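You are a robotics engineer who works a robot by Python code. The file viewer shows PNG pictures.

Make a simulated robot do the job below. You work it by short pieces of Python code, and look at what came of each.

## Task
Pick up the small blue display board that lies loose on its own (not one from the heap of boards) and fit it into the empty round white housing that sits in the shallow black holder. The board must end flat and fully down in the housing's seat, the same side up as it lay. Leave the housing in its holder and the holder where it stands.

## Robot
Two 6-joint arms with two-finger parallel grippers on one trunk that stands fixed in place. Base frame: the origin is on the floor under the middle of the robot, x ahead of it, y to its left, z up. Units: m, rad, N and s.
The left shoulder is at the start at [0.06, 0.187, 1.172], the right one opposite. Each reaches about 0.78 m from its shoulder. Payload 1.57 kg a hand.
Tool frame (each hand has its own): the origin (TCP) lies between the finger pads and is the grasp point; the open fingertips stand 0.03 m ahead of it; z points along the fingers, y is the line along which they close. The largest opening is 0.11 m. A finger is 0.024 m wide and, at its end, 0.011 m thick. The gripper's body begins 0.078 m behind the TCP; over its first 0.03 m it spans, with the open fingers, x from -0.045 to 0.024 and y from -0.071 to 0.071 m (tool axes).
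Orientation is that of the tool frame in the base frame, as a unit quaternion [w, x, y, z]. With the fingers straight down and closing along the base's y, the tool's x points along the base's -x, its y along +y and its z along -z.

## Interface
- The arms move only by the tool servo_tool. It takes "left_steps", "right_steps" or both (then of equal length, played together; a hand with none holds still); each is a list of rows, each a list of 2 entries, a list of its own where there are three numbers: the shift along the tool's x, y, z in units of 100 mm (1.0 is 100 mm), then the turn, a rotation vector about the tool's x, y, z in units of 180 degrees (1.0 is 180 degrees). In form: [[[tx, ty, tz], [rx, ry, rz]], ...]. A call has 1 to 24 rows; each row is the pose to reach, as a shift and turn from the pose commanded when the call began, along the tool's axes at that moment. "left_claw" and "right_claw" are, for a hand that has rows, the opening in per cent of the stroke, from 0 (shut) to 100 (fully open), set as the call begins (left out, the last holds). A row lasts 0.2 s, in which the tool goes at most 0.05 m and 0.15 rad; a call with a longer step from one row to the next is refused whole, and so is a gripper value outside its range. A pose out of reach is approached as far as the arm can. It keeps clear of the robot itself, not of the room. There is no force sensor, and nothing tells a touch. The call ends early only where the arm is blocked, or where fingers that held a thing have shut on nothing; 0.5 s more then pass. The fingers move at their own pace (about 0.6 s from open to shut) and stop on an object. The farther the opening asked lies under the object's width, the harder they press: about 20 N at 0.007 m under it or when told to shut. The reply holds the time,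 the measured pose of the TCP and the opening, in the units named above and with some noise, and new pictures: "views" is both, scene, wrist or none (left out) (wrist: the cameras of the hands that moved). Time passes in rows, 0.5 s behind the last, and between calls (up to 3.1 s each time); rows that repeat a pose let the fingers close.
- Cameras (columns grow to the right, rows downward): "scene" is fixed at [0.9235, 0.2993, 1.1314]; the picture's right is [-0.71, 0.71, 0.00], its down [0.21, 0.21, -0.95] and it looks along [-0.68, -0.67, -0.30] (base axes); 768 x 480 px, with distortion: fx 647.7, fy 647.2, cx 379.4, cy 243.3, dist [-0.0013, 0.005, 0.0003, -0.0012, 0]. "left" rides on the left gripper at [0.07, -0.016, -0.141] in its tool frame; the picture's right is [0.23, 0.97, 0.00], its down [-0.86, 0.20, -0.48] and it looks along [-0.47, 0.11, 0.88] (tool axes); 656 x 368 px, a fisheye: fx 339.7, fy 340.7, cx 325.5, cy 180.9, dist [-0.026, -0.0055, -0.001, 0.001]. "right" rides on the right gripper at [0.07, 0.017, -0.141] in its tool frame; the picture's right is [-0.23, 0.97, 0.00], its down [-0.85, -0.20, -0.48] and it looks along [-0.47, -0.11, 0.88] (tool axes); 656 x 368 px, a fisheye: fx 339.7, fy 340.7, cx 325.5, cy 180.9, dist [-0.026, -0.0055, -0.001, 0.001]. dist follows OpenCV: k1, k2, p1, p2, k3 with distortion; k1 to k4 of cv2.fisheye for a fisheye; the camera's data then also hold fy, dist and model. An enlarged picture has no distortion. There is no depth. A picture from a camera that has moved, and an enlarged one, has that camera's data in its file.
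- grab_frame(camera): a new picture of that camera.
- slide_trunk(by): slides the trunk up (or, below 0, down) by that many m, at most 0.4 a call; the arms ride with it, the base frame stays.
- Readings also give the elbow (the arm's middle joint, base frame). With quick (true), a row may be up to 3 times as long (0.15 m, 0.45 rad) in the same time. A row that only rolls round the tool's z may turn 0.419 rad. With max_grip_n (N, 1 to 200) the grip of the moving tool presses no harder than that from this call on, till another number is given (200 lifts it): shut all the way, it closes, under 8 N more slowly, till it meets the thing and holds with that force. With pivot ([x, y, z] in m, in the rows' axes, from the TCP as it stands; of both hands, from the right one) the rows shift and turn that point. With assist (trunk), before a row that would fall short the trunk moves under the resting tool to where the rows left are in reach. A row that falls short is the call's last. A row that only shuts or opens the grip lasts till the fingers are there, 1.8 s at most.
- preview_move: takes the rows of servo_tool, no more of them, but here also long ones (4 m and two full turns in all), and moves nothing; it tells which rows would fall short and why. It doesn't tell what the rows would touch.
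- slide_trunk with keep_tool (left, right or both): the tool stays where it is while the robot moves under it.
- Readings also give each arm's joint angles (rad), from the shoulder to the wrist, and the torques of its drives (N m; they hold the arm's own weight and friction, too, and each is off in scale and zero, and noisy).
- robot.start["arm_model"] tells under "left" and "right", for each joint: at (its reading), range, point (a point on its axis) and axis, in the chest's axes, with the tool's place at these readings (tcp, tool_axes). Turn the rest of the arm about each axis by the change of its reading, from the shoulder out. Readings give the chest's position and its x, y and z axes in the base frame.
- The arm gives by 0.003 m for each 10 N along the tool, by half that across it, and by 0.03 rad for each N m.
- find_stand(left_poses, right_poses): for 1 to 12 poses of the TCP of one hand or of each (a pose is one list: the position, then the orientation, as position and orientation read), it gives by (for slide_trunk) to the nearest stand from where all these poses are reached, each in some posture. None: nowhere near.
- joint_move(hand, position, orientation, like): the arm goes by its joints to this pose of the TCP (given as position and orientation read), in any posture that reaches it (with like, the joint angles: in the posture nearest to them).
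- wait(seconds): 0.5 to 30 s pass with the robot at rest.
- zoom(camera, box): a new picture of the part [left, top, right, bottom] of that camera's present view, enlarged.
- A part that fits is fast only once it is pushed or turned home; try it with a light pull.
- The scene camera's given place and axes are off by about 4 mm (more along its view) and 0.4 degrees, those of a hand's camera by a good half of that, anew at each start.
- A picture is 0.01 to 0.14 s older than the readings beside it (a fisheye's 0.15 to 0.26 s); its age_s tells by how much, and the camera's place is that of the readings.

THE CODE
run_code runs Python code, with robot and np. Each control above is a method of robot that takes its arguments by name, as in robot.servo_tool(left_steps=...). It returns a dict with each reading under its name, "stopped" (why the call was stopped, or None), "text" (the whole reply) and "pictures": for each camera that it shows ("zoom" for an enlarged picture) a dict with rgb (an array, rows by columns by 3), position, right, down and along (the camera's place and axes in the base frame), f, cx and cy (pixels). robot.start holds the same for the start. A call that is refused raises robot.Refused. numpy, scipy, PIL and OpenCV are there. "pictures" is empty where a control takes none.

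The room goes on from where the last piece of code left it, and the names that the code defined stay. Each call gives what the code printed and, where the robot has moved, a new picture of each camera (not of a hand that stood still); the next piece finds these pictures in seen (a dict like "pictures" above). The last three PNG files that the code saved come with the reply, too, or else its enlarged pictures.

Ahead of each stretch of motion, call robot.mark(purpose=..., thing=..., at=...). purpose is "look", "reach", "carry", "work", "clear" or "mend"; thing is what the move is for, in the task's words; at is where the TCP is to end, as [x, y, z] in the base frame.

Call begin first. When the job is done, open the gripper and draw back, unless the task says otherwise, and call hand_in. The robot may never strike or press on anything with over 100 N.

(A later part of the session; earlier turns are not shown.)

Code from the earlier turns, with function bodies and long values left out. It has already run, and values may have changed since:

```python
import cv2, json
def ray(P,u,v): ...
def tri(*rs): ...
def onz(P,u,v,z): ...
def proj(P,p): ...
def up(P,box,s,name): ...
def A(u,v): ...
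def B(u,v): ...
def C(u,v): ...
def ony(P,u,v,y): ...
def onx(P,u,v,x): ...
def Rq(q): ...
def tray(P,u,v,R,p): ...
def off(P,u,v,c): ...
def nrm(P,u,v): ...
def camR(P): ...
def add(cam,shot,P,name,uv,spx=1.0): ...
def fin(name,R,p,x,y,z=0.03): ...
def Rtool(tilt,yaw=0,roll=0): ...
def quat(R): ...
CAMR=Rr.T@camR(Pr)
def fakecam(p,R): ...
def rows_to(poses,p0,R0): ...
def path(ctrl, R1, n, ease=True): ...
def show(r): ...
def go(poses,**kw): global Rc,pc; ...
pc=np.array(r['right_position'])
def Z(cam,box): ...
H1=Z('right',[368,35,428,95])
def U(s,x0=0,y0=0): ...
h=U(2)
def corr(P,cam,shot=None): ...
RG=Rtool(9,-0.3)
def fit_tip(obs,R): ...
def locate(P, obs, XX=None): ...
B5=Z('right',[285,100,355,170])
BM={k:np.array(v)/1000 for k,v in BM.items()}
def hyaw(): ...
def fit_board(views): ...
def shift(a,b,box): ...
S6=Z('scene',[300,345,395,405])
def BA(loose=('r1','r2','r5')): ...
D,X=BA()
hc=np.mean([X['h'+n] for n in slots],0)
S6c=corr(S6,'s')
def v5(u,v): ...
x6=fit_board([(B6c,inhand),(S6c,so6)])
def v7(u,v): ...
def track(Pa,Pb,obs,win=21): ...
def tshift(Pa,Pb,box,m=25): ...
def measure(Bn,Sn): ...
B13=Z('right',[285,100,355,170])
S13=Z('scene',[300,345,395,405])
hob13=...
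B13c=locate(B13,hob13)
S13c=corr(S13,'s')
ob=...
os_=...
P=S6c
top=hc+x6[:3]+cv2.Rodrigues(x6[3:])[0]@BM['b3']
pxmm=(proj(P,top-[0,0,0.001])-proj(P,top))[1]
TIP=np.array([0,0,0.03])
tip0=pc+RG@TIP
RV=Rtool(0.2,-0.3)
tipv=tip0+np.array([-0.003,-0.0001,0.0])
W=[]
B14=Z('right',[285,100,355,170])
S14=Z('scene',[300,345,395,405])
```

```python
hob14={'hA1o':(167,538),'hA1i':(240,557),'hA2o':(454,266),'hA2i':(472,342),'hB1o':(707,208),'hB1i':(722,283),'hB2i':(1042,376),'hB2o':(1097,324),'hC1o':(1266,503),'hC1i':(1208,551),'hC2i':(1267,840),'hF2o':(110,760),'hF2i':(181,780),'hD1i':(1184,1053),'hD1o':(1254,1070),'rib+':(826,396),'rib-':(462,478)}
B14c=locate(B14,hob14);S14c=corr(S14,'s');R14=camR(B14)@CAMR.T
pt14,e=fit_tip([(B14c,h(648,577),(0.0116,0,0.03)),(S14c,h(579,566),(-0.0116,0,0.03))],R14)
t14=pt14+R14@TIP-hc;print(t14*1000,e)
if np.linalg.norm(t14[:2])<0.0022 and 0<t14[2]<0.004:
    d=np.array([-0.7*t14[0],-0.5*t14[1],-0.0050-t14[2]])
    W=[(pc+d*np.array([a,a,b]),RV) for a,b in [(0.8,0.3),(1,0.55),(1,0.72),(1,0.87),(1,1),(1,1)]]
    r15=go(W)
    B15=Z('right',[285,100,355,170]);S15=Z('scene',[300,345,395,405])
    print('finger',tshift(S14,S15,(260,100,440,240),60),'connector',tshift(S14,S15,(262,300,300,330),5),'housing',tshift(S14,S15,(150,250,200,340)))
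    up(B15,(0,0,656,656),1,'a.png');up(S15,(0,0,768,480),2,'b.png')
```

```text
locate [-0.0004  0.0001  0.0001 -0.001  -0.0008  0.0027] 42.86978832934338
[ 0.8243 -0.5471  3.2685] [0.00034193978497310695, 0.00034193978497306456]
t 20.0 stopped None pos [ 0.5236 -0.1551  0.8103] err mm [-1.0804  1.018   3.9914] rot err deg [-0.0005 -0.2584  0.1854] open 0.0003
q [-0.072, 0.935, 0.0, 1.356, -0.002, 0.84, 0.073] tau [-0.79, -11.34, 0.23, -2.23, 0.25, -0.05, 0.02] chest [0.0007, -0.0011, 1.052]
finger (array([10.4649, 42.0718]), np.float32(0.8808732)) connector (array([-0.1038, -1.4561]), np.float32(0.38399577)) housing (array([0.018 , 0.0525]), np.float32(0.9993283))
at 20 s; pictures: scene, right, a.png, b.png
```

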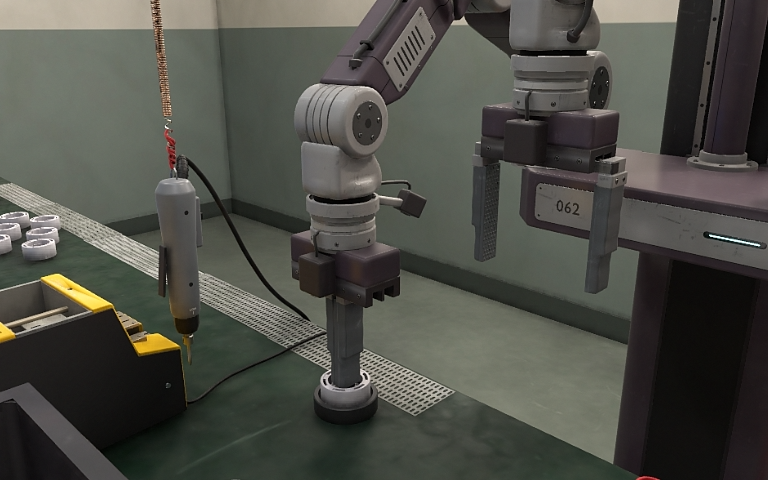

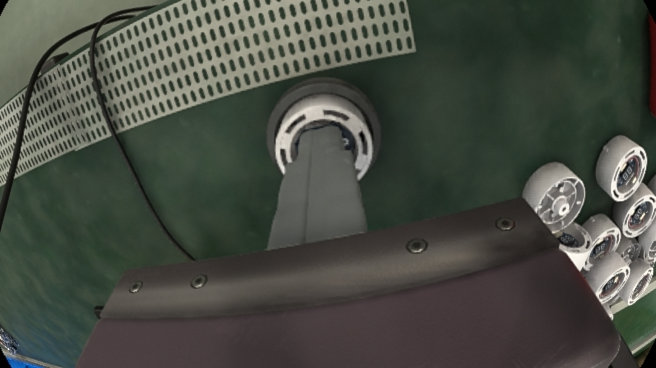

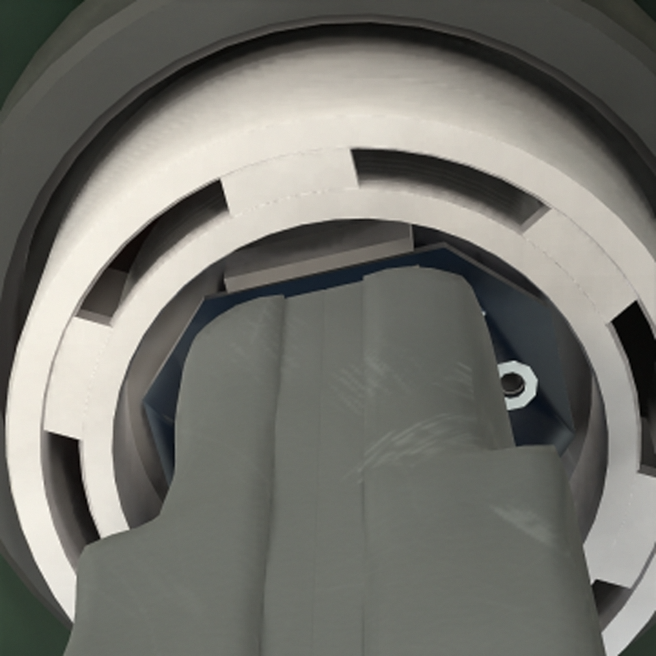

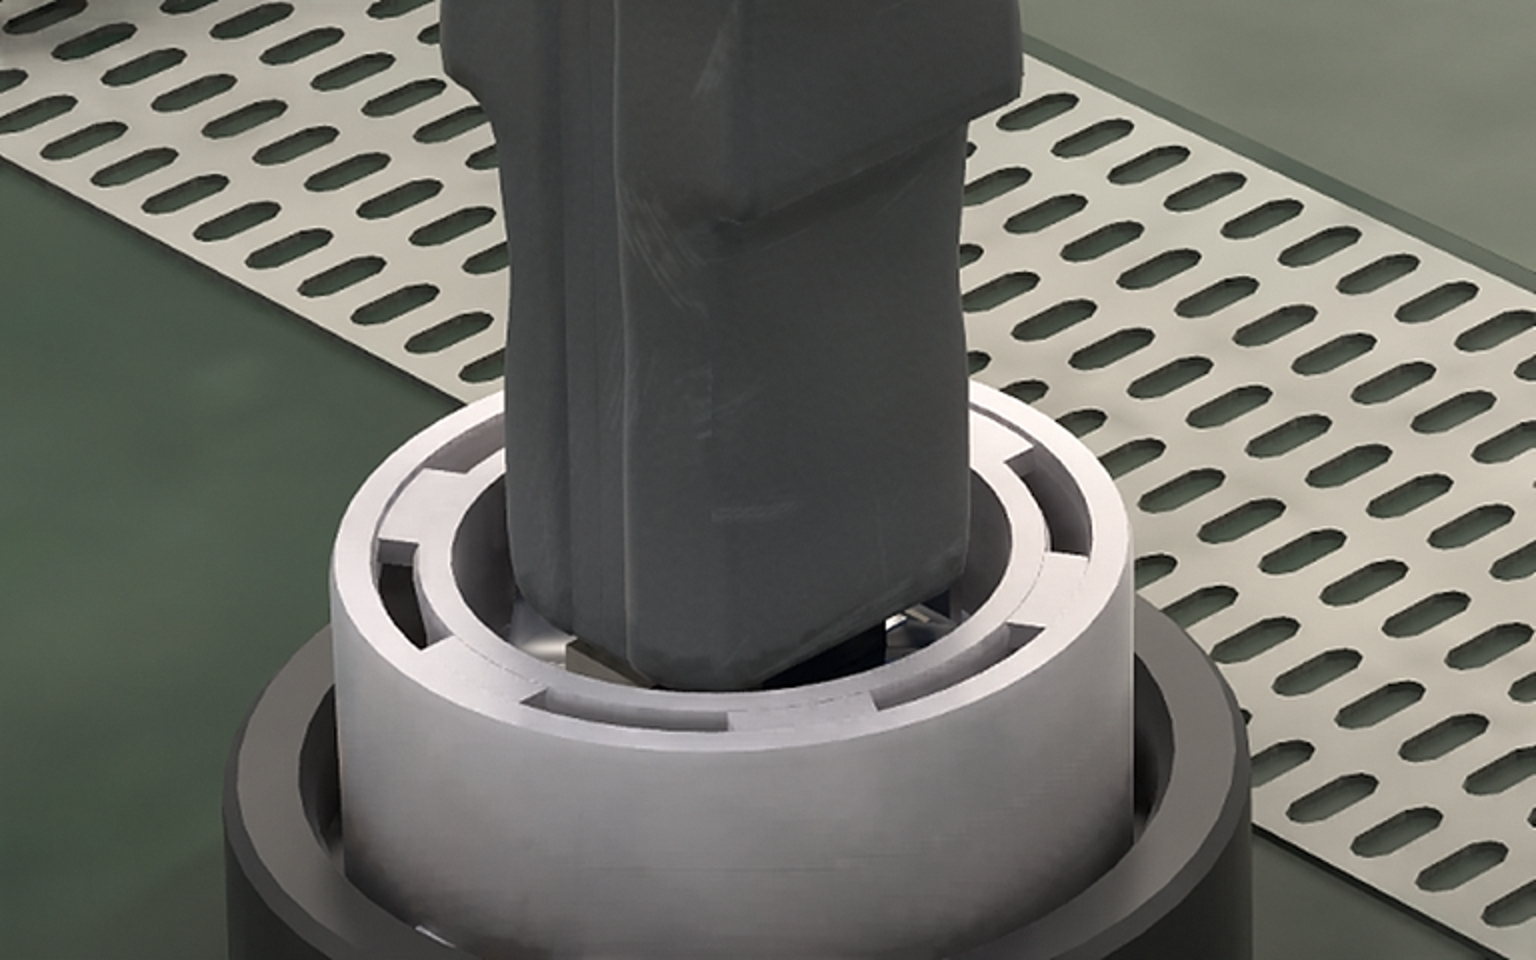

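```python
end=pc+np.array([-0.01,0,0.10])
robot.mark(purpose='clear',thing='small blue display board',at=list(map(float,end)))
r16=go([(pc+[0,0,dz],RV) for dz in (0.004,0.012,0.024)])
r17=go(path([pc+[0,0,0.04],end,end],RV,6,ease=False),right_claw=100,max_grip_n=200)
Pn=robot.grab_frame(camera='right')['pictures']['right'];u,v=proj(corr(Pn,'r'),hc)
B17=Z('right',[u-30,v-30,u+30,v+30]);S17=Z('scene',[300,345,395,405])
print('housing',tshift(S6,S17,(150,250,200,340)),'holder',tshift(S6,S17,(100,330,160,440)),'connector',tshift(S13,S17,(275,312,335,345),6))
up(B17,(0,0,656,656),2,'a.png');up(S17,(0,0,768,480),2,'b.png')
```

```text
t 21.1 stopped None pos [ 0.523  -0.1554  0.8317] err mm [-1.6804  0.718   1.3914] rot err deg [ 0.1141 -0.2587  0.1856] open 0.0003
q [-0.07, 0.89, 0.0, 1.353, 0.0, 0.888, 0.072] tau [0.07, -13.31, -0.08, -2.81, 0.0, 0.23, -0.03] chest [0.0022, 0.0003, 1.0506]
t 22.5 stopped None pos [ 0.5127 -0.1565  0.907 ] err mm [-1.9804 -0.382   0.6914] rot err deg [-0.1137 -0.0289 -0.2732] open 0.11
q [-0.073, 0.728, 0.0, 1.344, -0.003, 1.065, 0.086] tau [-0.31, -12.52, -0.01, -3.2, -0.02, 0.14, 0.0] chest [0.0021, 0.0002, 1.0506]
housing (array([ 0.2502, -0.1257]), np.float32(0.9754619)) holder (array([0.0842, 0.0381]), np.float32(0.99358517)) connector (array([-0.8569, -0.0489]), np.float32(0.9349373))
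at 23 s; pictures: scene, right, a.png, b.png
```

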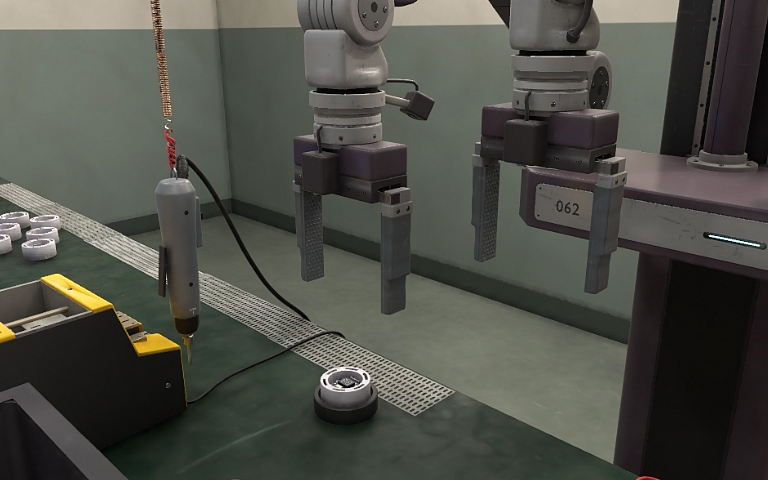

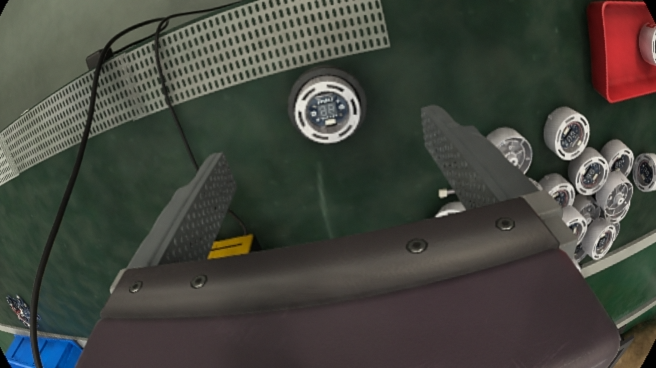

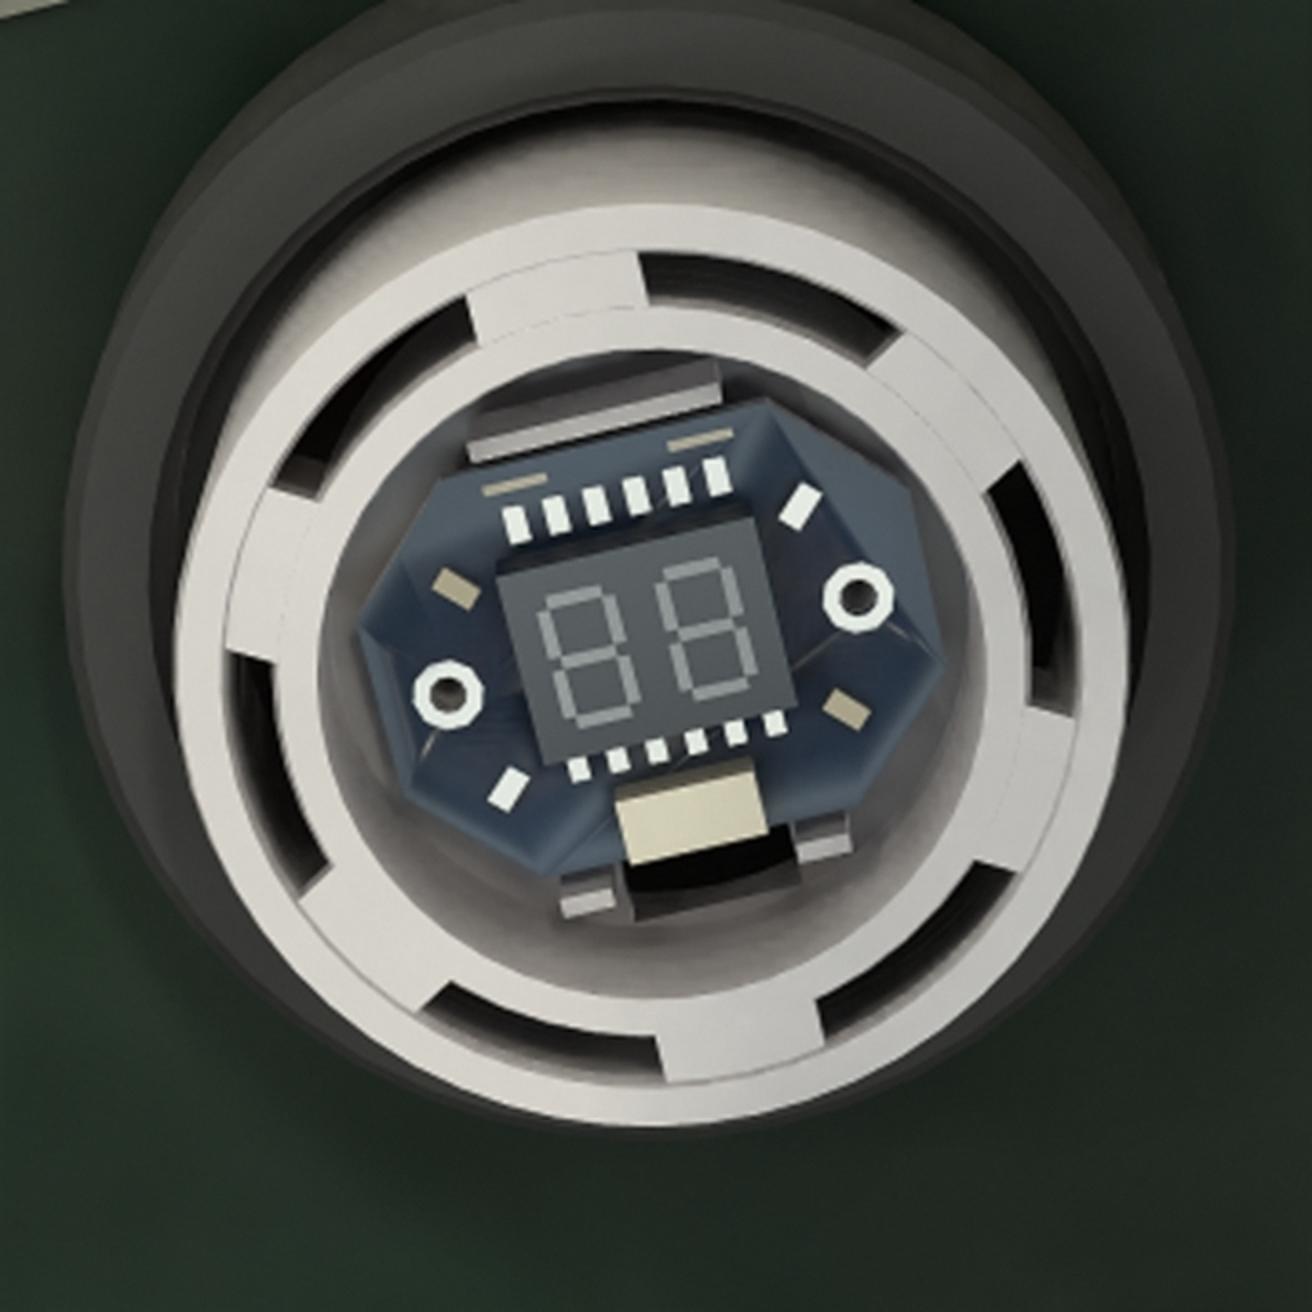

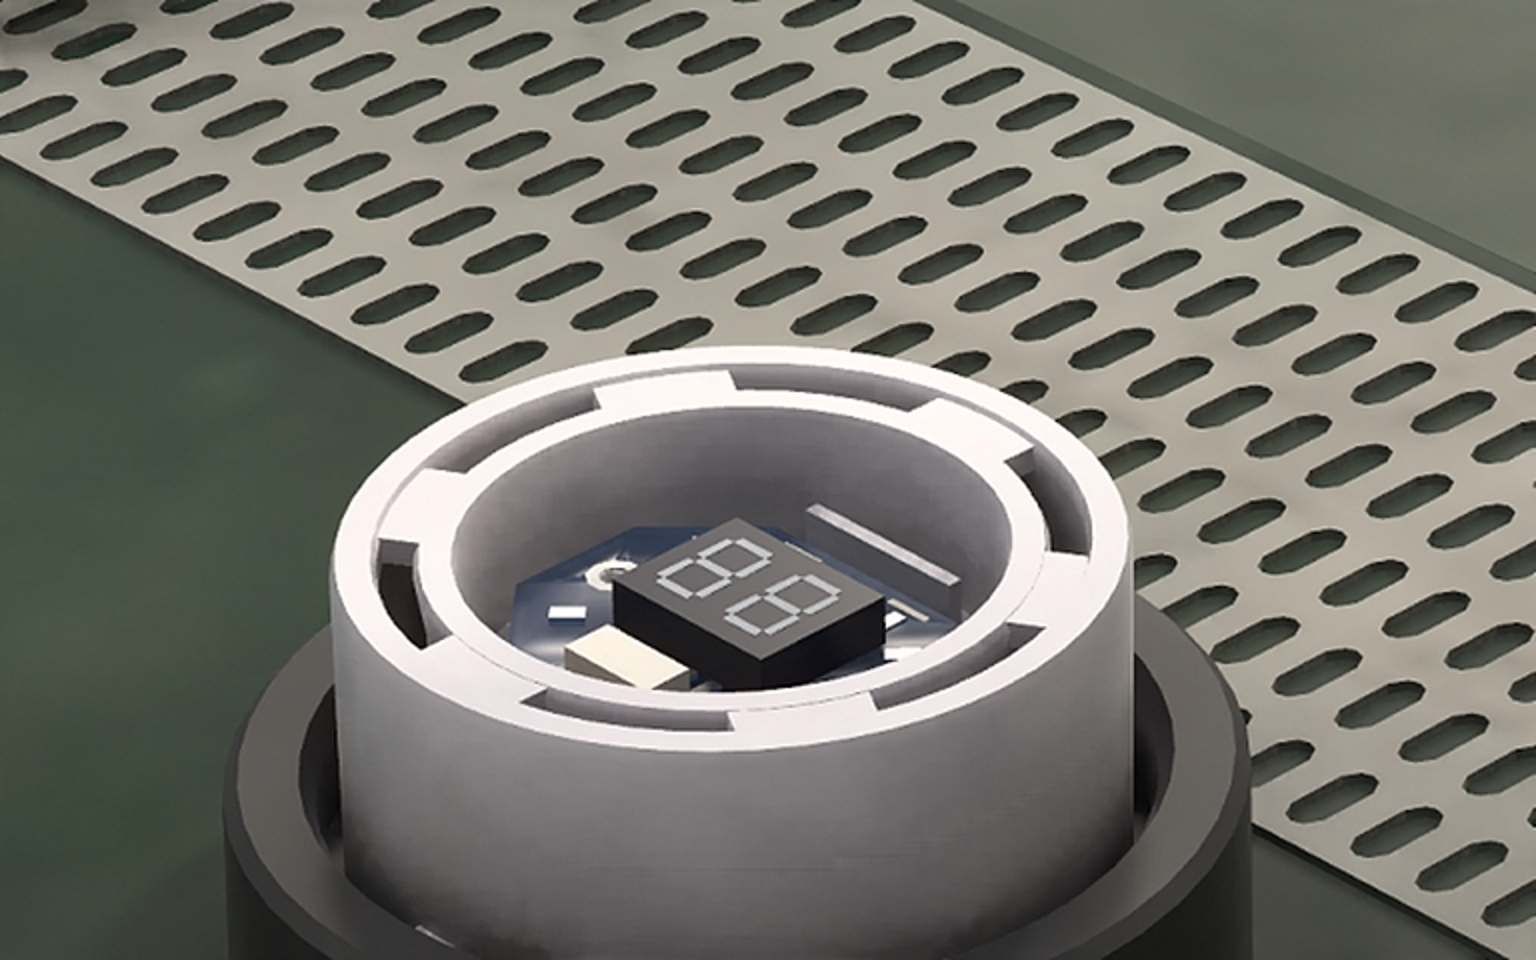

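Request:
hand_in()

```text
Handed in.
```

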